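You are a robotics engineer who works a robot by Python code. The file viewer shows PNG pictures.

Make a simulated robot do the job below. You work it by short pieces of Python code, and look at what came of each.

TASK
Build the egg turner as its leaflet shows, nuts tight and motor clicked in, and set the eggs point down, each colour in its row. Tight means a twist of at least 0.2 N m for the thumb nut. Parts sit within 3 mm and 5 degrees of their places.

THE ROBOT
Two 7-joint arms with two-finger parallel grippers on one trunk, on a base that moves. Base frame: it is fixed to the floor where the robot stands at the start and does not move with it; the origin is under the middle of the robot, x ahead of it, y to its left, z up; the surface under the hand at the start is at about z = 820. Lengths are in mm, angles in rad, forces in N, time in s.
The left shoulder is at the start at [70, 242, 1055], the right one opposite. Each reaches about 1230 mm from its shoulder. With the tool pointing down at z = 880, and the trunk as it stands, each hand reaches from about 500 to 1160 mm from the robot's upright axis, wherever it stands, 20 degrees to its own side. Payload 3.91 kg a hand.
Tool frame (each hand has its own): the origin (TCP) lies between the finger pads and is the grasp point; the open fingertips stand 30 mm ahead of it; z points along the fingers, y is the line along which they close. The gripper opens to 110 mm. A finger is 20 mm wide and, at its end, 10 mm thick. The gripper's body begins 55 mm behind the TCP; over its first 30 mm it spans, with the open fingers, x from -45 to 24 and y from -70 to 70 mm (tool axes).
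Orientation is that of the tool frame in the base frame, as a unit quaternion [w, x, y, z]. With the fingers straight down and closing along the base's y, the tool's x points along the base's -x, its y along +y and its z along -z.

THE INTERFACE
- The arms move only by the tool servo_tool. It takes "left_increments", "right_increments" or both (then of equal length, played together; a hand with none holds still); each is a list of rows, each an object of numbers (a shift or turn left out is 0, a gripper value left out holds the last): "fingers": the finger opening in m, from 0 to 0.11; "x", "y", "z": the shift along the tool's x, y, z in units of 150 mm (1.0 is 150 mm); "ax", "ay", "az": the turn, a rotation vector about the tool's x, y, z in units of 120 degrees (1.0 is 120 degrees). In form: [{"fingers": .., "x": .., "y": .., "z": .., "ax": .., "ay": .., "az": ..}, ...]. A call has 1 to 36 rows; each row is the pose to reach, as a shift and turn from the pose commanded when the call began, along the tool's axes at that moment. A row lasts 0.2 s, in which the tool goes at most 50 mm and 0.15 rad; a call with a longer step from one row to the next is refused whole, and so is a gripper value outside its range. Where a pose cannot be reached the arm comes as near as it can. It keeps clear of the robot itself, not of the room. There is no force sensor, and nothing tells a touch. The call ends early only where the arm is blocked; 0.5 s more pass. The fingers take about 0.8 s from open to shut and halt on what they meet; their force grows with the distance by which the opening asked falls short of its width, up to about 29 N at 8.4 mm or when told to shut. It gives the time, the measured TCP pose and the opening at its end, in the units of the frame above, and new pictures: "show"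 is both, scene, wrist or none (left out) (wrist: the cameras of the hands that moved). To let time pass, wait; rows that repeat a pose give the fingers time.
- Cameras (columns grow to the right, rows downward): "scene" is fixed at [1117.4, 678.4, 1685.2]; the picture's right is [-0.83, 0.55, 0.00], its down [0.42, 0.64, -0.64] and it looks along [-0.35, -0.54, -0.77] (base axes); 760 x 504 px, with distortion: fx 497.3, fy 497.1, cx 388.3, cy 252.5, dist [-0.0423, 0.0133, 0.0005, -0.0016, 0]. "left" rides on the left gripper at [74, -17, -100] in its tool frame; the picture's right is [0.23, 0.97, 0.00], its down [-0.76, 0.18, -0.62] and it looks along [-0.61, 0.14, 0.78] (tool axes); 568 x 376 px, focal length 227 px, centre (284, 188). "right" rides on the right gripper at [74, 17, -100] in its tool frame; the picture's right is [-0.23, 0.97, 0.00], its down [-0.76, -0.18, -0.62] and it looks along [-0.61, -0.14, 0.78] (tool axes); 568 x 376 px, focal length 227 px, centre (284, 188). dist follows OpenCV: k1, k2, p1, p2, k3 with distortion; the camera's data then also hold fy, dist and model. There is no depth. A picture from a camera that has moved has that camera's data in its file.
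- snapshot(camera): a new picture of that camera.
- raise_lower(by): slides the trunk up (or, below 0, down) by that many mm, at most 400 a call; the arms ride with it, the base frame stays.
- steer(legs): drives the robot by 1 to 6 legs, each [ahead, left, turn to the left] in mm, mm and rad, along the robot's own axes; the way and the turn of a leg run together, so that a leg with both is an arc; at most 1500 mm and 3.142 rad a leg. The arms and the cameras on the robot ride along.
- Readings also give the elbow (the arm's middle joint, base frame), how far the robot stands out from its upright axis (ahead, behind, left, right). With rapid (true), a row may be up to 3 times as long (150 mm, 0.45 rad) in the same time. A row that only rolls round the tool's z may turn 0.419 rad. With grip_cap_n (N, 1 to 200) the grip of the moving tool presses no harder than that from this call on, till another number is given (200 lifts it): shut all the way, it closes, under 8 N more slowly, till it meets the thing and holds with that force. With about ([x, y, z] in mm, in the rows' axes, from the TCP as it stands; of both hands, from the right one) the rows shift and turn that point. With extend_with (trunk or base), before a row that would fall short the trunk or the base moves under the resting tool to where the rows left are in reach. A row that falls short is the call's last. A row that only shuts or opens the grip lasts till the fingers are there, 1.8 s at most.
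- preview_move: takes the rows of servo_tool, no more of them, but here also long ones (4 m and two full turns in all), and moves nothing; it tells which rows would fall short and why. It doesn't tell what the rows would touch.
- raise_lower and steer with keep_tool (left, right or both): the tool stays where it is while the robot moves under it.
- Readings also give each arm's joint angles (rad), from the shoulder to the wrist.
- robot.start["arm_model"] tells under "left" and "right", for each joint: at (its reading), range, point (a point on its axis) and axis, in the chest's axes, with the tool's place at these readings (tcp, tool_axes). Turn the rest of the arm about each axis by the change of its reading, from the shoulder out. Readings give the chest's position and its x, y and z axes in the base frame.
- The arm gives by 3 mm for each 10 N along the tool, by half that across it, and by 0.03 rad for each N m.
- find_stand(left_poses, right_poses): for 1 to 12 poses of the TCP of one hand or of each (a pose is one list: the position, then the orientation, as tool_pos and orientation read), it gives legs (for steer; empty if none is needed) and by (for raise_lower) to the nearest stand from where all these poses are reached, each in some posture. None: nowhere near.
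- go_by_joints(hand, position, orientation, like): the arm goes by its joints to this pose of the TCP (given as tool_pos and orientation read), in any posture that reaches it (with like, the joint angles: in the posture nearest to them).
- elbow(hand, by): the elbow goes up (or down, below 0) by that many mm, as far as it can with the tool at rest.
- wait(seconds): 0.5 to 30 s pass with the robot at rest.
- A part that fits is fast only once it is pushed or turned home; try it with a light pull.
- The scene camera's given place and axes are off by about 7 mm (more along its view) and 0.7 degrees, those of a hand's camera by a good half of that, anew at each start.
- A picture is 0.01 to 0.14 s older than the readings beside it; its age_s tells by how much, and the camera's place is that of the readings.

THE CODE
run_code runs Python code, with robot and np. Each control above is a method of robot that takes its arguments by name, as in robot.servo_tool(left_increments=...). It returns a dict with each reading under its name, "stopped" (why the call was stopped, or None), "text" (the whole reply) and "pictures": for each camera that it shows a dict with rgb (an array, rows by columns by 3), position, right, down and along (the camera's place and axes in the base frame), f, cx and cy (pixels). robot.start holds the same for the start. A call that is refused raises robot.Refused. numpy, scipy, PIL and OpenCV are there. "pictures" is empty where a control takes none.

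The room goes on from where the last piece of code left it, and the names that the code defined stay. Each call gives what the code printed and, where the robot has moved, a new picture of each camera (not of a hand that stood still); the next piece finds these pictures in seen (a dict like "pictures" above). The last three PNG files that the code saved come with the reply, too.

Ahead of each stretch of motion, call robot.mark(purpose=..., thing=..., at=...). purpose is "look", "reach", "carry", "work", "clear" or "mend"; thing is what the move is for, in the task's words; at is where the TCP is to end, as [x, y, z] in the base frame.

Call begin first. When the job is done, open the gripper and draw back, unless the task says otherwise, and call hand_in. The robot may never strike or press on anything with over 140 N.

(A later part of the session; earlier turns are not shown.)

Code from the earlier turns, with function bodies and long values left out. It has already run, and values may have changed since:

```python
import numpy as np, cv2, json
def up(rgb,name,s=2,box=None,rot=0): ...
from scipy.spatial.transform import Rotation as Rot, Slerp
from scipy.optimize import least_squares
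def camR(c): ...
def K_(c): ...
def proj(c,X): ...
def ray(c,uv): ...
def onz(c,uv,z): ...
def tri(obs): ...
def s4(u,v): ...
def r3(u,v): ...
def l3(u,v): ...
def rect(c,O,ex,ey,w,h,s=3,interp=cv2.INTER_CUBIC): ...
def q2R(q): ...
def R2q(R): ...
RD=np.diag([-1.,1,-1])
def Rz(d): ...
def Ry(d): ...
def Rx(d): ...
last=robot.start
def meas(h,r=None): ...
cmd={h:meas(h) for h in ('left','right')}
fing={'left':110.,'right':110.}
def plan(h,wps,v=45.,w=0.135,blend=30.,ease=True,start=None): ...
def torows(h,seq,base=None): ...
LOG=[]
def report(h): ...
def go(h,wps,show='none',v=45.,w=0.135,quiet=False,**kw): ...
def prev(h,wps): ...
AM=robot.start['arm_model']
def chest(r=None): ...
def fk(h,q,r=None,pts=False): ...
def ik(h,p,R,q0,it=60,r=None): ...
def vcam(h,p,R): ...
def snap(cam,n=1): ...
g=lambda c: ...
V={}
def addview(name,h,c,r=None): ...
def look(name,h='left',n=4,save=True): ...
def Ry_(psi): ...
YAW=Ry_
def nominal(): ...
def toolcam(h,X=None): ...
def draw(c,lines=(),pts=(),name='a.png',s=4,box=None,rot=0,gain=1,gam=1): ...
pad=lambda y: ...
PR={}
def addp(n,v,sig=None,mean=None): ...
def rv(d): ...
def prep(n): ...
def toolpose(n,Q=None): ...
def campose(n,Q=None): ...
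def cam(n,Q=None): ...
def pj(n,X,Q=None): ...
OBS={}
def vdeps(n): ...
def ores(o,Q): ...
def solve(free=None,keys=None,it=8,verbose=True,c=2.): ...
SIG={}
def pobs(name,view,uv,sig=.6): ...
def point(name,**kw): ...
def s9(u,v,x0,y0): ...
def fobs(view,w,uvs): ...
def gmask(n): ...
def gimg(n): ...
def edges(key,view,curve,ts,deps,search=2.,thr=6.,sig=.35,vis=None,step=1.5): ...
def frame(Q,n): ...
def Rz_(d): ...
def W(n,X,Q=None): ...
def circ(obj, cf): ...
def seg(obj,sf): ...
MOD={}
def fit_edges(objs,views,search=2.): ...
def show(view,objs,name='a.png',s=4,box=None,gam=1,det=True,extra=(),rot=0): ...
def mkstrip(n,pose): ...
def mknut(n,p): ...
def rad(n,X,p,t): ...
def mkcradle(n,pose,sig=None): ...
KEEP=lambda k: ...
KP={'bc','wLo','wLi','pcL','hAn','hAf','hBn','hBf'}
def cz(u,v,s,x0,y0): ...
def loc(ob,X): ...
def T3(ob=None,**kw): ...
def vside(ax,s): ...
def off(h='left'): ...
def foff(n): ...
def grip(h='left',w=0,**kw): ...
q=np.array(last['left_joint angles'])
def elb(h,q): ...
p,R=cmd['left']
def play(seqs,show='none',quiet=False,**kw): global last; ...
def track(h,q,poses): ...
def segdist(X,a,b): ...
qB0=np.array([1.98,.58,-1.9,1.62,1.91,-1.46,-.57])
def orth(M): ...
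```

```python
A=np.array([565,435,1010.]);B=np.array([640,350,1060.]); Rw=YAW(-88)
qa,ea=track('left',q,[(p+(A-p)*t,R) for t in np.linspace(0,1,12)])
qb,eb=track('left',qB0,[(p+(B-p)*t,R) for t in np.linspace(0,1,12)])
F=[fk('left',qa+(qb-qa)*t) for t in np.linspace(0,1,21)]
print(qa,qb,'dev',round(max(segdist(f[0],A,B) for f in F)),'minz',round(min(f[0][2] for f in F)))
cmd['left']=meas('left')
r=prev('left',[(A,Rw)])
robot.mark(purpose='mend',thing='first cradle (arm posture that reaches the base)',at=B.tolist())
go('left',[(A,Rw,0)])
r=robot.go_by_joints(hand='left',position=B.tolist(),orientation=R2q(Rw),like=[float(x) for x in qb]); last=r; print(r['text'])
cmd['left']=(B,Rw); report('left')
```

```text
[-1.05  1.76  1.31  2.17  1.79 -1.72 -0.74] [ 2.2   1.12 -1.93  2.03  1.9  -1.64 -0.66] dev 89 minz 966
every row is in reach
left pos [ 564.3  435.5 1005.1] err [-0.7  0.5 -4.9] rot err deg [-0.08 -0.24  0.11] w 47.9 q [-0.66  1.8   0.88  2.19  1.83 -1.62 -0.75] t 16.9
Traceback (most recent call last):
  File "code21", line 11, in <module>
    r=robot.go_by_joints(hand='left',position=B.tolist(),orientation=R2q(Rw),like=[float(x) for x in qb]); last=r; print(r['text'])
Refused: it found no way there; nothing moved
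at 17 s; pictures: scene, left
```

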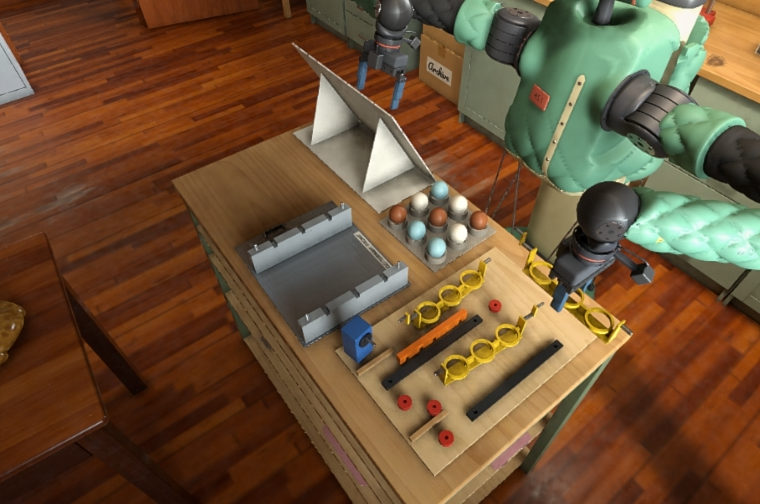

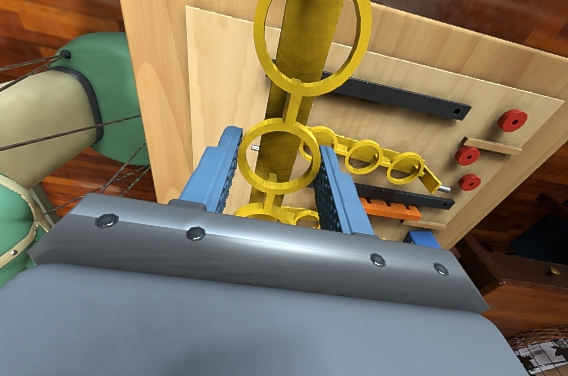

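```python
look('L6',save=False)
q=np.array(last['left_joint angles']); pA=fk('left',q)[0]; cands=[]
for B in [(565,435,1060),(565,435,1100),(600,400,1080),(600,400,1120),(640,350,1120),(540,470,1060)]:
    for j3 in(-2.3,-1.95,-1.6,-1.35):
        B=np.array(B,float); qb,eb=ik('left',B,Rw,[2.2-(j3+1.95),1.3,j3,2.15,1.85,-1.7,-.72],100)
        F=[fk('left',q+(qb-q)*t) for t in np.linspace(0,1,21)]
        d=max(segdist(f[0],pA,B) for f in F); s=pA[2]-min(f[0][2] for f in F)
        print(B,qb,round(eb,4),'dev',round(d),'sink',round(s),'elb',elb('left',qb)); cands.append((B,qb,d,s))
```

```text
[ 565.  435. 1060.] [ 2.56  1.29 -2.28  2.13  1.91 -1.67 -0.77] 0.0 dev 84 sink 27 elb [ 183.33  753.46 1190.46]
[ 565.  435. 1060.] [ 2.26  1.34 -1.93  2.13  1.87 -1.76 -0.74] 0.0 dev 89 sink 15 elb [ 197.93  759.51 1147.15]
[ 565.  435. 1060.] [ 1.95  1.35 -1.58  2.13  1.84 -1.83 -0.72] 0.0001 dev 92 sink 6 elb [ 210.77  761.06 1112.82]
[ 565.  435. 1060.] [ 1.73  1.34 -1.33  2.13  1.82 -1.88 -0.7 ] 0.0002 dev 93 sink 2 elb [ 220.22  760.43 1089.31]
[ 565.  435. 1100.] [ 2.61  1.27 -2.26  2.1   1.97 -1.71 -0.78] 0.0001 dev 84 sink 13 elb [ 183.64  748.64 1207.34]
[ 565.  435. 1100.] [ 2.31  1.31 -1.91  2.1   1.92 -1.8  -0.74] 0.0001 dev 91 sink 0 elb [ 202.38  755.51 1161.96]
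[ 565.  435. 1100.] [ 2.    1.33 -1.56  2.1   1.89 -1.88 -0.71] 0.0 dev 95 sink 0 elb [ 218.81  757.17 1125.75]
[ 565.  435. 1100.] [ 1.79  1.32 -1.32  2.1   1.87 -1.94 -0.69] 0.0 dev 97 sink 0 elb [ 230.42  756.34 1101.81]
[ 600.  400. 1080.] [ 2.54  1.17 -2.27  2.07  1.97 -1.6  -0.75] 0.0002 dev 78 sink 36 elb [ 222.46  727.35 1238.88]
[ 600.  400. 1080.] [ 2.25  1.23 -1.92  2.07  1.91 -1.73 -0.71] 0.0001 dev 84 sink 21 elb [ 242.41  738.87 1180.92]
[ 600.  400. 1080.] [ 1.95  1.24 -1.57  2.07  1.86 -1.83 -0.67] 0.0002 dev 89 sink 12 elb [ 260.46  741.82 1133.96]
[ 600.  400. 1080.] [ 1.75  1.24 -1.33  2.07  1.83 -1.9  -0.65] 0.0 dev 92 sink 7 elb [ 273.81  740.5  1101.86]
[ 600.  400. 1120.] [ 2.58  1.14 -2.25  2.03  2.02 -1.65 -0.77] 0.0 dev 79 sink 23 elb [ 220.26  721.59 1255.15]
[ 600.  400. 1120.] [ 2.29  1.21 -1.9   2.03  1.95 -1.77 -0.71] 0.0 dev 86 sink 8 elb [ 244.77  733.9  1196.23]
[ 600.  400. 1120.] [ 2.    1.22 -1.55  2.03  1.9  -1.88 -0.67] 0.0 dev 92 sink 0 elb [ 266.87  736.83 1148.19]
[ 600.  400. 1120.] [ 1.81  1.21 -1.33  2.03  1.87 -1.94 -0.65] 0.0 dev 96 sink 0 elb [ 281.58  735.38 1118.32]
[ 640.  350. 1120.] [ 2.52  1.01 -2.24  1.97  2.06 -1.56 -0.74] 0.0 dev 76 sink 40 elb [ 267.49  684.17 1295.66]
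[ 640.  350. 1120.] [ 2.25  1.08 -1.9   1.97  1.97 -1.71 -0.67] 0.0 dev 84 sink 24 elb [ 295.06  702.89 1225.71]
[ 640.  350. 1120.] [ 1.98  1.1  -1.56  1.97  1.9  -1.84 -0.62] 0.0 dev 90 sink 14 elb [ 320.84  707.67 1165.72]
[ 640.  350. 1120.] [ 1.8   1.09 -1.34  1.97  1.85 -1.92 -0.59] 0.0 dev 96 sink 10 elb [ 337.99  705.41 1128.12]
[ 540.  470. 1060.] [ 2.61  1.39 -2.28  2.15  1.88 -1.75 -0.81] 0.0 dev 77 sink 12 elb [ 150.67  768.6  1150.53]
[ 540.  470. 1060.] [ 2.29  1.42 -1.93  2.15  1.86 -1.81 -0.79] 0.0002 dev 76 sink 2 elb [ 161.37  771.24 1121.43]
[ 540.  470. 1060.] [ 1.96  1.43 -1.58  2.15  1.84 -1.86 -0.78] 0.0 dev 73 sink 0 elb [ 170.43  771.91 1098.68]
[ 540.  470. 1060.] [ 1.73  1.43 -1.33  2.15  1.82 -1.89 -0.77] 0.0 dev 71 sink 0 elb [ 177.01  771.63 1083.03]
at 17 s; pictures: none, as the robot has not moved
```

```python
for i in (9,13,5,21):
    B,qb,d,s=cands[i]
    try:
        r=robot.go_by_joints(hand='left',position=B.tolist(),orientation=R2q(Rw),like=[float(x) for x in qb]); last=r; print(r['text'])
        cmd['left']=(B,Rw); report('left'); break
    except robot.Refused as e: print(i,e)
```

```text
9 it found no way there; nothing moved
13 it found no way there; nothing moved
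5 it found no way there; nothing moved
21 it found no way there; nothing moved
at 17 s; pictures: scene
```

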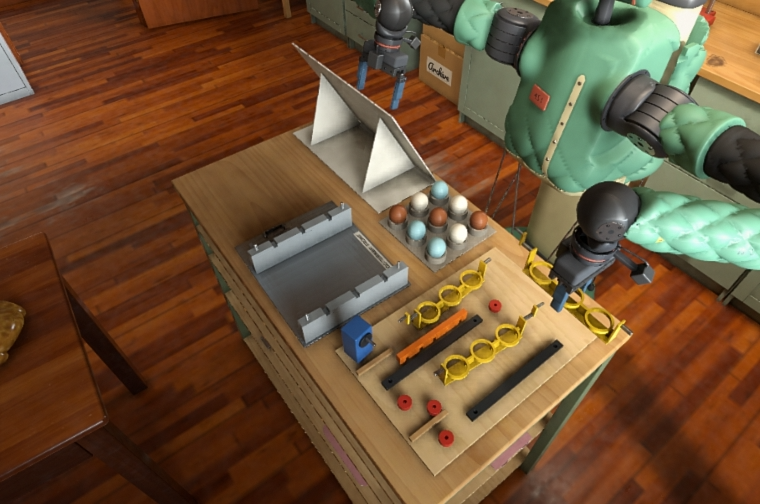

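```python
def ikfix(h,p,R,q0,j,val):
    lo,hi=np.array(AM[h]['range']).T; fr=[i for i in range(7) if i!=j]
    def mk(x): q=np.zeros(7); q[fr]=x; q[j]=val; return q
    def f(x):
        pp,RR=fk(h,mk(x)); return np.r_[(p-pp)/300,Rot.from_matrix(R@RR.T).as_rotvec()]
    s=least_squares(f,np.clip(np.array(q0)[fr],lo[fr]+1e-3,hi[fr]-1e-3),bounds=(lo[fr],hi[fr])); return mk(s.x),np.linalg.norm(s.fun)
pm=meas('left')[0]; dfk=fk('left',q)[0]-pm; print('fk offset',dfk)
for B in [(565,435,1005),(530,470,1000),(500,480,1000),(480,500,1000)]:
    print(B)
    for j1 in(-1,-.5,0,.5,1,1.5,2,2.5):
        qq,e=ikfix('left',np.array(B)+dfk,Rw,[j1,1.57,-j1+.25,2.2,1.8,-1.7,-.75],0,j1); print('  ',qq,round(e,3),elb('left',qq))
```

```text
fk offset [-7.49 -1.96  7.03]
(565, 435, 1005)
   [-1.    1.77  1.26  2.18  1.81 -1.71 -0.73] 0.0 [ 191.3   764.95 1122.37]
   [-0.5   1.85  0.69  2.18  1.87 -1.57 -0.77] 0.0 [ 174.2   754.94 1192.55]
   [ 0.    2.21 -0.    2.23  2.09 -1.14 -0.97] 0.124 [ 103.76  676.52 1376.79]
   [ 0.5   1.23 -0.06  2.25  1.62 -2.01 -0.74] 0.193 [186.61 751.33 915.06]
   [ 1.    1.27 -0.59  2.19  1.69 -2.01 -0.67] 0.006 [236.07 751.69 984.25]
   [ 1.5   1.37 -1.17  2.18  1.75 -1.85 -0.7 ] 0.0 [ 210.06  764.4  1060.27]
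   [ 2.    1.38 -1.72  2.18  1.79 -1.74 -0.72] 0.0 [ 195.2   765.58 1108.39]
   [ 2.5   1.33 -2.28  2.18  1.85 -1.62 -0.75] 0.0 [ 179.98  759.91 1166.61]
(530, 470, 1000)
   [-1.    1.66  1.29  2.23  1.79 -1.77 -0.78] 0.0 [ 142.82  777.05 1092.24]
   [-0.5   1.69  0.75  2.23  1.81 -1.7  -0.79] 0.0 [ 134.28  775.23 1122.58]
   [ 0.    2.07  0.03  2.23  2.   -1.3  -0.93] 0.0 [ 103.83  715.59 1315.72]
   [ 0.5   1.33 -0.07  2.25  1.68 -2.01 -0.76] 0.069 [163.97 765.61 956.28]
   [ 1.    1.43 -0.64  2.23  1.74 -1.9  -0.75] 0.0 [ 163.78  774.29 1029.26]
   [ 1.5   1.48 -1.18  2.23  1.77 -1.83 -0.77] 0.0 [ 151.64  776.91 1064.07]
   [ 2.    1.48 -1.71  2.23  1.78 -1.78 -0.78] 0.0 [ 144.7   777.16 1085.94]
   [ 2.5   1.46 -2.23  2.23  1.8  -1.73 -0.79] 0.0 [ 137.23  776.1  1111.64]
(500, 480, 1000)
   [-1.    1.6   1.32  2.27  1.79 -1.8  -0.79] 0.0 [ 113.47  781.29 1074.58]
   [-0.5   1.6   0.81  2.27  1.8  -1.79 -0.79] 0.0 [ 110.89  781.17 1082.53]
   [ 0.    1.65  0.28  2.27  1.82 -1.73 -0.8 ] 0.0 [ 102.76  779.75 1109.29]
   [ 0.5   1.39 -0.08  2.27  1.73 -1.99 -0.75] 0.0 [147.04 773.33 987.08]
   [ 1.    1.53 -0.66  2.27  1.78 -1.84 -0.78] 0.0 [ 119.4   781.08 1057.1 ]
   [ 1.5   1.55 -1.18  2.27  1.79 -1.82 -0.78] 0.0 [ 116.06  781.28 1066.78]
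   [ 2.    1.55 -1.68  2.27  1.79 -1.81 -0.79] 0.0 [ 114.03  781.29 1072.84]
   [ 2.5   1.54 -2.19  2.27  1.79 -1.79 -0.79] 0.0 [ 111.79  781.22 1079.7 ]
(480, 500, 1000)
   [-1.    1.53  1.34  2.29  1.78 -1.84 -0.82] 0.0 [  85.47  783.3  1057.52]
   [-0.5   1.52  0.85  2.29  1.78 -1.86 -0.82] 0.0 [  89.63  783.07 1046.05]
   [ 0.    1.47  0.39  2.29  1.76 -1.93 -0.81] 0.0 [ 101.57  781.05 1015.54]
   [ 0.5   1.74 -0.26  2.29  1.85 -1.66 -0.87] 0.0 [  59.67  776.25 1144.06]
   [ 1.    1.63 -0.69  2.29  1.8  -1.78 -0.84] 0.0 [  76.63  782.78 1083.72]
   [ 1.5   1.61 -1.17  2.29  1.79 -1.81 -0.83] 0.0 [  81.42  783.24 1069.21]
   [ 2.    1.61 -1.66  2.29  1.79 -1.83 -0.83] 0.0 [  84.58  783.31 1060.04]
   [ 2.5   1.61 -2.15  2.29  1.78 -1.85 -0.82] 0.0 [  88.2   783.18 1049.94]
at 17 s; pictures: none, as the robot has not moved
```

```python
cmd['left']=meas('left')
def prevq(h,wps):
    seq=[];p,R=cmd[h]
    for wp in wps:
        p=p if wp[0] is None else np.array(wp[0],float); R=R if wp[1] is None else wp[1]; seq.append((p,R,fing[h]))
    return robot.preview_move(**{h+'_increments':torows(h,seq)})['text']
for A in [(500,480,1000),(470,510,1000),(440,520,1000),(420,480,1000),(430,560,1000),(400,520,1000),(380,560,1000),(470,510,950)]:
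    print(A,prevq('left',[(A,Rw),((700,300,1000),None),((912,42,960),None),((952,-70,920),None)])[:200])
```

```text
(500, 480, 1000) left hand would fall short: row 3, 4 (row 3: joint 1, 2 at its end (1 is at the shoulder); short by 127.0 mm and 0.0 rad; another posture of the arm reaches the last pose; with extend_with the robot l
(470, 510, 1000) left hand would fall short: row 3, 4 (row 3: joint 1, 2 at its end (1 is at the shoulder); short by 124.0 mm and 0.0 rad; another posture of the arm reaches the last pose; with extend_with the robot l
(440, 520, 1000) left hand would fall short: row 3, 4 (row 3: joint 1, 2 at its end (1 is at the shoulder); short by 127.0 mm and 0.0 rad; another posture of the arm reaches the last pose; with extend_with the robot l
(420, 480, 1000) left hand would fall short: row 3, 4 (row 3: joint 1, 2 at its end (1 is at the shoulder); short by 127.0 mm and 0.0 rad; another posture of the arm reaches the last pose; with extend_with the robot l
(430, 560, 1000) left hand would fall short: row 3, 4 (row 3: joint 1, 2 at its end (1 is at the shoulder); short by 127.0 mm and 0.0 rad; another posture of the arm reaches the last pose; with extend_with the robot l
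(400, 520, 1000) left hand would fall short: row 3, 4 (row 3: joint 1, 2 at its end (1 is at the shoulder); short by 127.0 mm and 0.0 rad; another posture of the arm reaches the last pose; with extend_with the robot l
(380, 560, 1000) left hand would fall short: row 3, 4 (row 3: joint 1, 2 at its end (1 is at the shoulder); short by 128.0 mm and 0.0 rad; another posture of the arm reaches the last pose; with extend_with the robot l
(470, 510, 950) left hand would fall short: row 3, 4 (row 3: joint 1, 2 at its end (1 is at the shoulder); short by 124.0 mm and 0.0 rad; another posture of the arm reaches the last pose; with extend_with the robot l
at 17 s; pictures: scene
```

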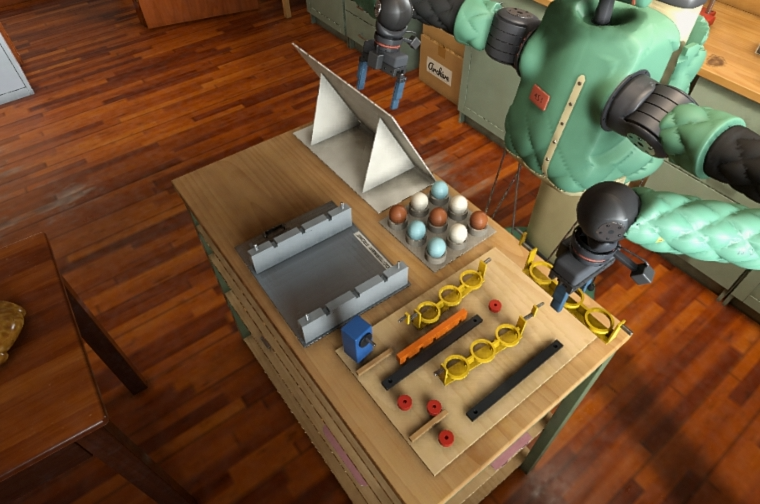

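```python
done=False
for B,j1 in [((600,400,1040),1.7),((565,435,1030),1.5),((565,435,1010),1.2),((530,470,1010),1.0),((500,480,1010),.7)]:
    B=np.array(B,float); qb,e=ikfix('left',B+dfk,Rw,[j1,1.4,-j1+.3,2.2,1.8,-1.8,-.75],0,j1)
    F=[fk('left',q+(qb-q)*t) for t in np.linspace(0,1,21)]
    print(B,qb,round(e,3),'dev',round(max(segdist(f[0],pA,B) for f in F)),'sink',round(pA[2]-min(f[0][2] for f in F)),'tilt',round(max(np.degrees(np.arccos(np.clip(-f[1][2,2],-1,1))) for f in F)))
    try:
        r=robot.go_by_joints(hand='left',position=B.tolist(),orientation=R2q(Rw),like=[float(x) for x in qb]); last=r; print(r['text'])
        cmd['left']=(B,Rw); report('left'); done=True; break
    except robot.Refused as e: print(e)
```

```text
[ 600.  400. 1040.] [ 1.7   1.26 -1.34  2.11  1.8  -1.85 -0.65] 0.0 dev 89 sink 20 tilt 9
it found no way there; nothing moved
[ 565.  435. 1030.] [ 1.5   1.35 -1.12  2.17  1.78 -1.89 -0.69] 0.0 dev 92 sink 8 tilt 6
it found no way there; nothing moved
[ 565.  435. 1010.] [ 1.2   1.32 -0.82  2.18  1.73 -1.94 -0.68] 0.0 dev 93 sink 17 tilt 4
it found no way there; nothing moved
[ 530.  470. 1010.] [ 1.    1.42 -0.62  2.22  1.75 -1.93 -0.75] 0.0 dev 49 sink 4 tilt 2
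time: 23.9
left_tool_pos: [530.2, 470.4, 1011.0]
left_orientation: [0.002, 0.693, 0.721, 0.001]
left_gripper_width: 47.9
left_joint angles: [0.979, 1.424, -0.592, 2.224, 1.744, -1.923, -0.744]
left_elbow: [169.3, 775.0, 1022.4]
right_tool_pos: [494.5, -283.3, 1012.7]
right_orientation: [0.121, -0.118, 0.985, -0.014]
right_gripper_width: 109.9
right_joint angles: [1.756, 1.25, -1.358, 2.498, -1.463, 1.676, -2.128]
right_elbow: [269.7, -742.0, 1094.6]
trunk travel left (down, up): [-500.0, 440.0]
robot x, y, heading: [0.9, -0.7, -0.002]
stands out: [595.0, 270.0, 865.0, 822.0]
chest position: [6.2, 0.3, 1051.6]
chest axes: [[1.0, 0.0, -0.0059], [0.0, 1.0, -0.0008], [0.0059, 0.0008, 1.0]]
left pos [ 530.2  470.4 1011. ] err [0.2 0.4 1. ] rot err deg [-0.08 -0.24  0.27] w 47.9 q [ 0.98  1.42 -0.59  2.22  1.74 -1.92 -0.74] t 23.9
at 24 s; pictures: scene, left
```

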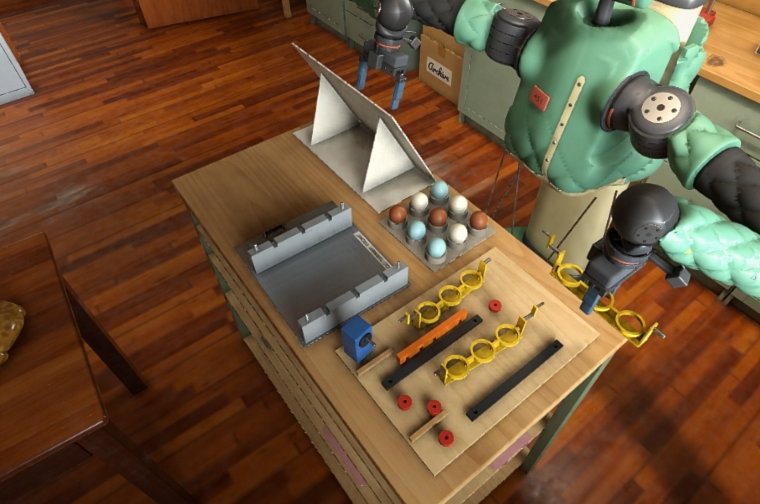

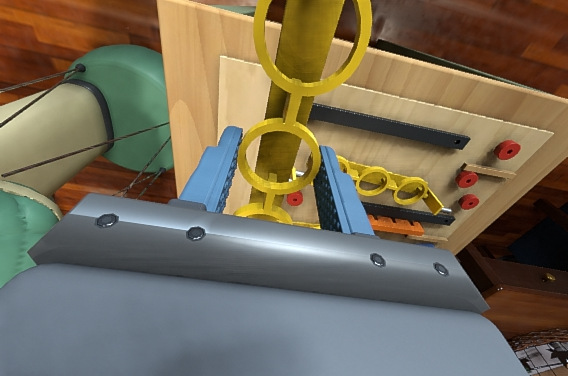

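```python
look('L7',save=False)
print(prevq('left',[((700,300,1000),None),((912,42,960),None),((912,42,865),None),((952,-70,920),None),((870,-140,900),None),((520,0,900),None)]))
robot.mark(purpose='carry',thing='first cradle',at=[912,42,865])
r=go('left',[((890,85,985),YAW(-88),0)])
print(last['left_elbow'])
look('L8',save=False); look('S8','scene')
fit_edges(['F'],['L8'],3)
show('L8',['F'],'a.png',3.2,(0,0,568,260))
```

```text
every row is in reach
left pos [890.2  82.1 982.1] err [ 0.2 -2.9 -2.9] rot err deg [ 0.   -0.16  0.27] w 47.9 q [ 1.62  0.48 -1.4   1.43  1.58 -1.76 -0.58] t 27.5
[565.9, 459.7, 1084.7]
at 28 s; pictures: scene, left, a.png
```

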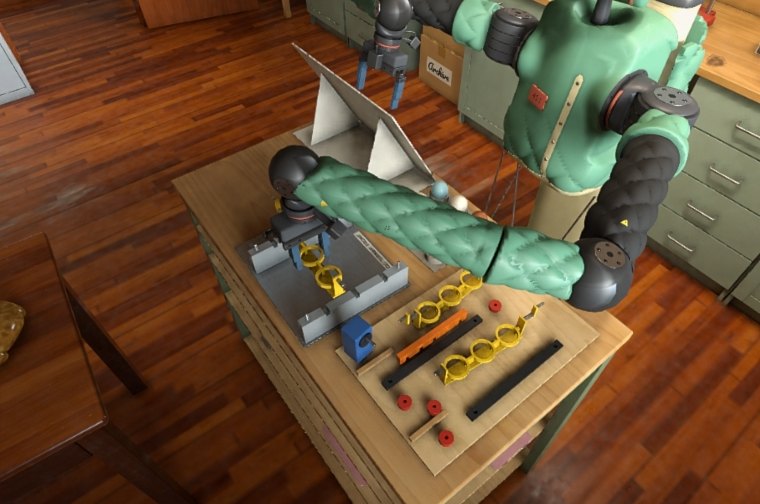

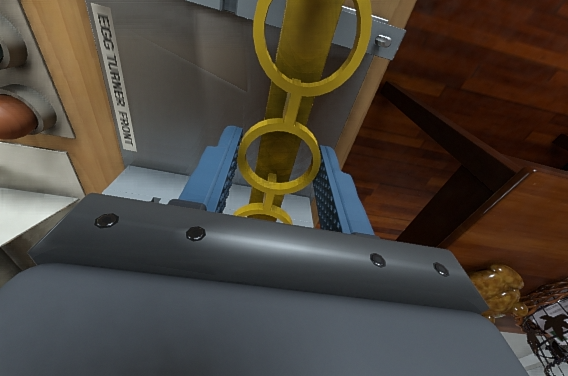

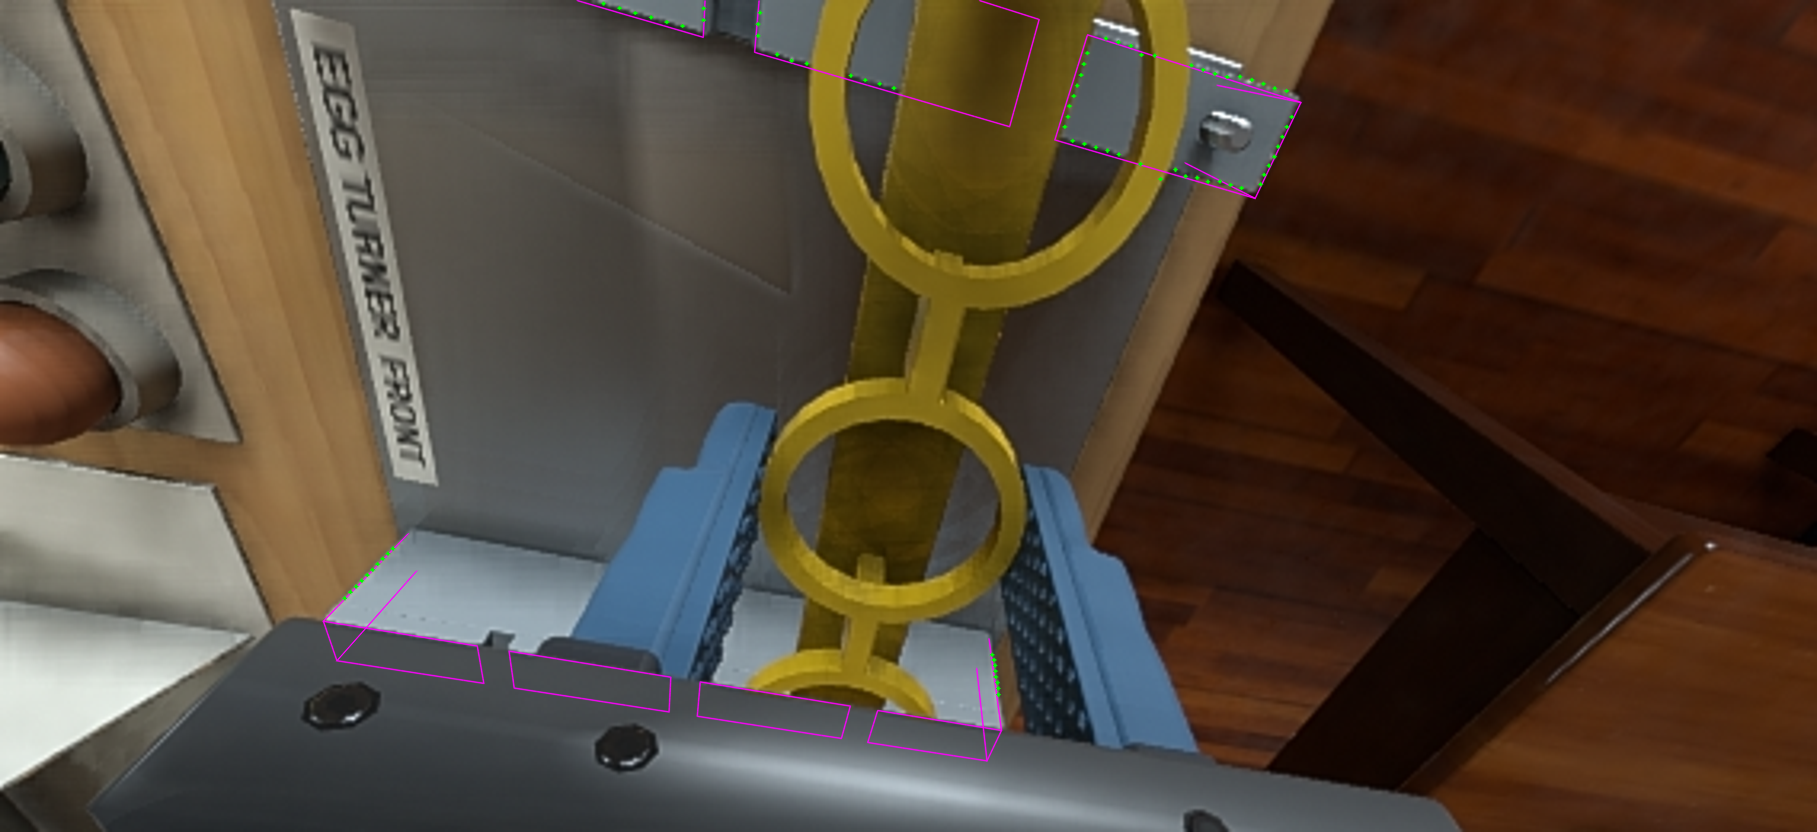

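```python
def ymask(n):
    v=V[n]
    if 'ym' not in v:
        hsv=cv2.cvtColor(v['c']['rgb'],cv2.COLOR_RGB2HSV); m=((hsv[...,0]>=20)&(hsv[...,0]<=32)&(hsv[...,1]>150)).astype(np.uint8)
        v['ym']=cv2.dilate(m,np.ones((7,7),np.uint8))==0
    return v['ym']
def fit_edges(objs,views,search=2.,only=None):
    for ob in objs:
        for key,cv,ts,deps,vis in MOD[ob]:
            if only and not only(key): continue
            for v in views:
                vv=vis
                if ob[0]!='C':
                    def vv(X,p,t,vis=vis,v=v):
                        uv=np.round(np.nan_to_num(pj(v,X))).astype(int); m=ymask(v); ok=m[np.clip(uv[:,1],0,m.shape[0]-1),np.clip(uv[:,0],0,m.shape[1]-1)]
                        return ok&(vis(X,p,t) if vis else True)
                edges((ob,key),v,cv,ts,deps,search=search,vis=vv)
def onF(view,uv,z): return loc('F',onz(cam(view),uv,PR['F'][2]+z))
for uv in[(291,11),(352,23),(438,486),(394,478),(283,60),(392,520),(413,531),(990,632),(1075,465),(1188,200)]: print(uv,onF('L8',cz(*uv,3.2,0,0),-58))
for uv in[(567,33),(1351,250),(587,211),(630,219)]: print(uv,onF('L5',cz(*uv,3.2,0,0),-58))
for uv in[(62,497),(935,78),(1640,826),(688,1392)]: print(uv,onF('S1',s9(*uv,228,192),-58))
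for srch in(2,1.5):
    fit_edges(['F'],['L0','L1','L5','L8','S1'],srch); fit_edges(['SB','N2','N3','N4'],['L6','L7'],srch+1); solve(keys=KEEP,verbose=False,it=4)
for n in('Xleft','Xscene','F','fx','dL5','dL8'): print(n,PR[n],SIG[n])
def inhand(view,ob,p_t,R_t,views,mk,search=(3,2,1.5),sig=None):
    p,R=toolpose(view); Rw=R@R_t; yaw=np.degrees(np.arctan2(Rw[1,0],Rw[0,0])); t=np.degrees(Rot.from_matrix(Rz_(yaw).T@Rw).as_rotvec())
    mk(ob,[*(p+R@p_t),yaw,t[0],t[1]],sig or [3,3,3,3,1,1])
    for s in search: fit_edges([ob],views,s); solve(free=[ob],keys=lambda k:k[0]=='e' and k[1][0]==ob,verbose=False)
    for k in [k for k in OBS if k[0]=='e' and k[1][0]==ob]: OBS[k]['tmp']=True
    o,Ro=frame(PR,ob); pt=R.T@(o-p); Rt=R.T@Ro
    print(ob,'world',PR[ob],'+-',SIG[ob],'in tool',pt,np.degrees(Rot.from_matrix(R_t.T@Rt).as_rotvec()))
    return pt,Rt
KEEP=lambda k:(k[0]!='pt' or k[1] in KP) and not OBS[k].get('tmp')
prep('S8');prep('S5')
RT0=RD.T@np.eye(3)
h1=inhand('L8','Ch',np.array([0,0,15.]),RT0,['L8'],mkcradle)
h2=inhand('L5','Cg',np.array([0,0,15.]),RT0,['L5'],mkcradle)
h2=inhand('L7','Cg',np.array([0,0,15.]),RT0,['L7'],mkcradle)
def crlines(ob):
    return [W(ob,[[-118,0,25],[-98,0,25]]),W(ob,[[98,0,25],[123,0,25],[123,0,43],[145,0,43]]),W(ob,[[-96,-8,28.5],[-96,8,28.5],[-96,8,-20]]),W(ob,[[96,-8,28.5],[96,8,28.5]])]
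show('S8',['Ch'],'a.png',10,(255,185,375,315),extra=crlines('Ch'),det=False)
show('L8',['Ch'],'b.png',6,(200,0,420,230))
```

```text
(291, 11) [-128.04   75.22  -58.  ]
(352, 23) [-112.38   76.33  -58.  ]
(438, 486) [-112.35  -73.32  -58.  ]
(394, 478) [-128.78  -73.51  -58.  ]
(283, 60) [-133.27   62.86  -58.  ]
(392, 520) [-133.42  -94.82  -58.  ]
(413, 531) [-125.93  -98.62  -58.  ]
(990, 632) [127.08 -96.53 -58.  ]
(1075, 465) [133.42  -5.17 -58.  ]
(1188, 200) [133.45  90.52 -58.  ]
(567, 33) [-131.56  125.31  -58.  ]
(1351, 250) [132.96 126.   -58.  ]
(587, 211) [-127.59   77.3   -58.  ]
(630, 219) [-113.39   78.13  -58.  ]
(62, 497) [ 134.07 -200.67  -58.  ]
(935, 78) [-132.36 -201.24  -58.  ]
(1640, 826) [-131.59  124.67  -58.  ]
(688, 1392) [134.13 125.   -58.  ]
Xleft [-1.49  3.86  1.19 -0.15 -0.01 -0.28] [0.25 0.22 0.41 0.05 0.06 0.06]
Xscene [-4.41  0.27  8.69 -0.35  0.35 -0.39] [1.35 1.24 1.18 0.07 0.07 0.06]
F [843.13  40.82 880.14   2.24] [0.39 0.44 0.49 0.06]
fx [109.35   9.88 127.4   70.19   5.8   57.08 110.    17.     2.5 ] [0.17 0.03 0.15 0.12 0.07 4.   2.   4.   1.  ]
dL5 [-0.53 -0.11  0.02 -0.14  0.1   0.07] [0.3  0.29 0.29 0.1  0.09 0.06]
dL8 [ 0.37  0.12  0.07  0.02 -0.06 -0.04] [0.33 0.32 0.32 0.11 0.11 0.06]
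Ch world [891.85  83.91 967.74 -87.44   0.45   0.16] +- [0.06 0.07 0.13 0.06 0.31 0.13] in tool [ 0.98  0.06 14.53] [0.2  0.2  0.32]
Cg world [819.31 119.48 985.73 -87.6    0.15   0.1 ] +- [0.06 0.07 0.13 0.06 0.32 0.13] in tool [ 0.95  0.07 14.67] [0.17 0.21 0.3 ]
Cg world [530.41 471.55 995.9  -87.47   0.2    0.09] +- [0.06 0.07 0.13 0.06 0.32 0.13] in tool [ 1.05  0.09 14.62] [0.05 0.14 0.32]
at 28 s; pictures: a.png, b.png
```

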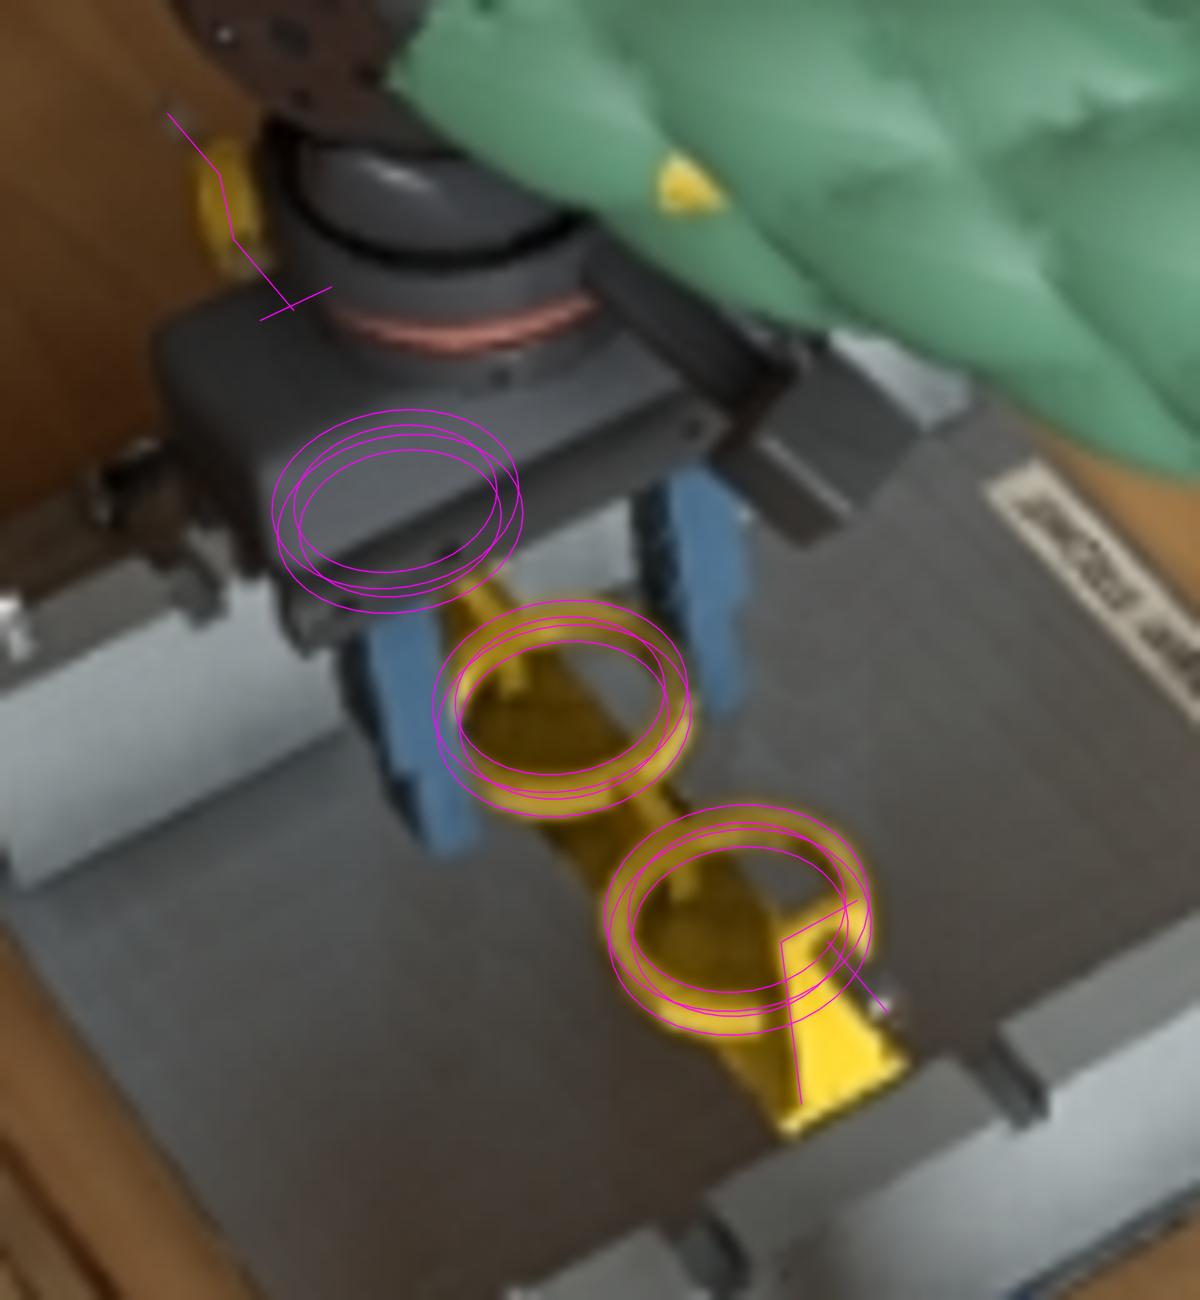

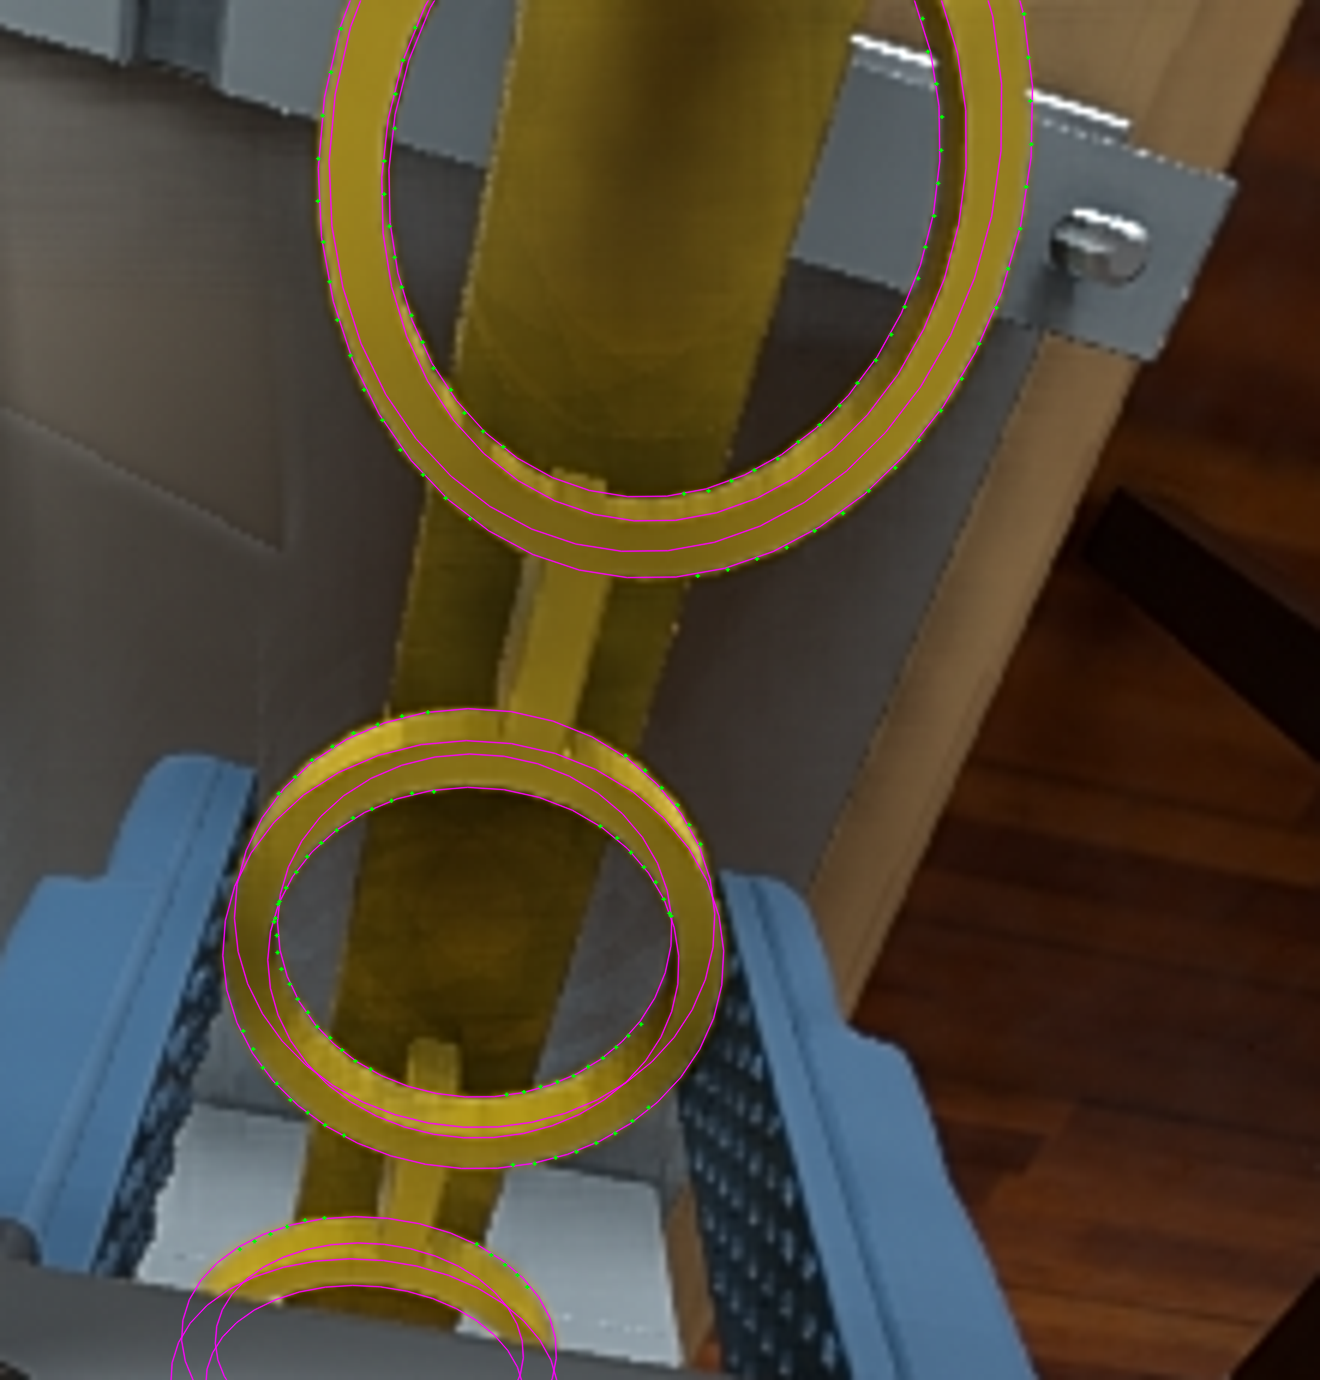

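```python
addp('fp',[133,125,-200,58,-128,-113,77,-74],[2,2,3,2,3,3,3,3]) # plate half x, y left, y right, depth, label x0,x1,y0,y1
def addF(key,sf,vis=None,n=40): MOD['F'].append((key,seg('F',sf),np.linspace(.04,.96,n),['F','fp'],vis))
fp=lambda Q:Q['fp']
for i in(4,5): addF(('lab',i),lambda Q,i=i:((fp(Q)[i],fp(Q)[6],-fp(Q)[3]),(fp(Q)[i],fp(Q)[7],-fp(Q)[3])),lambda X,p,t:wallfree(X,p))
for i in(6,7): addF(('lab',i),lambda Q,i=i:((fp(Q)[4],fp(Q)[i],-fp(Q)[3]),(fp(Q)[5],fp(Q)[i],-fp(Q)[3])),lambda X,p,t:wallfree(X,p),8)
for s in(-1,1): addF(('pl',s),lambda Q,s=s:((s*fp(Q)[0],fp(Q)[1],-fp(Q)[3]),(s*fp(Q)[0],fp(Q)[2],-fp(Q)[3])),lambda X,p,t,s=s:wallfree(X,p)&vside(0,-s)(X,p,t),60)
addF(('plr',),lambda Q:((-fp(Q)[0],fp(Q)[2],-fp(Q)[3]),(fp(Q)[0],fp(Q)[2],-fp(Q)[3])),lambda X,p,t:wallfree(X,p)&vside(1,1)(X,p,t))
def wallfree(X,p):
    Xl=loc('F',X); pl=loc('F',p); ok=np.ones(len(X),bool)
    for y in(-122,-110,-98,98,110,122):
        t=(y-Xl[:,1])/(pl[1]-Xl[:,1]+1e-9); P_=Xl+t[:,None]*(pl-Xl)
        ok&=~((t>0)&(t<1)&(P_[:,2]<4)&(np.abs(P_[:,0])<131))
    return ok
for srch in(2.5,1.5):
    fit_edges(['F'],['L0','L1','L5','L8','S1'],srch); solve(keys=KEEP,verbose=False,it=4)
for n in('Xleft','Xscene','F','fx','fp','dL5','dL8'): print(n,PR[n],SIG[n])
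def toolfor(pw,Rw,h):
    pt,Rt=h; R=Rw@Rt.T; return np.array(pw)-R@pt,R
def comp(p,R,view,rot=True):
    dp,dr=foff(view); return p-dp,(rv(-dr)@R if rot else R)
def crtarget(row,z,h,view):
    Rw=Rz_(PR['F'][3]-90); return comp(*toolfor(W('F',[70*row,0,z])[0],Rw,h),view)
def locate(view,objs=('F',),search=(2.5,1.5)):
    for s in search: fit_edges(objs,[view],s); solve(free=['d'+view],keys=KEEP,verbose=False)
    print(view,'pose fix',PR['d'+view],'+-',SIG['d'+view],'offset',*foff(view))
hC=(h1[0],RT0@Rz_(0.31))
print(np.degrees(Rot.from_matrix(hC[1].T@h1[1]).as_rotvec()))
p,R=crtarget(1,28,hC,'L8'); print(p)
go('left',[(p+[0,0,25],R,0,35),(p,R,0,20)])
look('L9',save=False); look('S9','scene'); locate('L9')
h=inhand('L9','Ch',*hC,['L9'],mkcradle); print('in base frame',loc('F',PR['Ch'][:3]),PR['Ch'][3]-PR['F'][3])
prep('S9'); show('S9',['Ch','F'],'a.png',9,(235,195,385,350),extra=crlines('Ch'),det=False); show('L9',['F'],'b.png',3,(0,0,568,260))
```

```text
Xleft [-1.63  3.86  1.2  -0.15  0.03 -0.29] [0.25 0.21 0.41 0.05 0.06 0.06]
Xscene [-3.71  0.62  7.48 -0.39  0.41 -0.39] [1.26 1.14 1.09 0.07 0.06 0.06]
F [843.15  41.13 880.22   2.28] [0.37 0.42 0.49 0.06]
fx [109.29   9.91 127.33  70.14   5.8   56.94 110.    17.     2.5 ] [0.16 0.03 0.15 0.12 0.07 4.   2.   4.   1.  ]
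fp [ 134.64  125.   -203.04   60.1  -130.15 -113.91   74.94  -75.26] [0.19 2.   0.56 0.23 0.17 0.16 0.18 0.36]
dL5 [-0.7  -0.16 -0.15 -0.03  0.03  0.11] [0.29 0.28 0.26 0.09 0.07 0.06]
dL8 [ 0.49  0.18 -0.04  0.05 -0.   -0.07] [0.32 0.31 0.27 0.08 0.07 0.06]
[0.2  0.2  0.01]
[911.19  44.94 925.59]
left pos [913.1  45.3 926.2] err [1.91 0.36 0.61] rot err deg [ 0.09 -0.1  -0.14] w 47.9 q [ 1.56  0.41 -1.42  1.35  1.53 -1.71 -0.6 ] t 29.1
L9 pose fix [ 0.51 -0.11 -0.11  0.   -0.02  0.1 ] +- [0.22 0.25 0.19 0.07 0.07 0.05] offset [2.1  0.62 0.09] [ 0.05 -0.11 -0.06]
Ch world [913.3   46.53 911.13 -87.95   0.05   0.35] +- [0.06 0.07 0.13 0.06 0.31 0.12] in tool [ 0.96  0.05 14.55] [0.12 0.3  0.03]
in base frame [70.3   2.6  30.91] -90.23795771296194
at 29 s; pictures: scene, left, a.png, b.png
```

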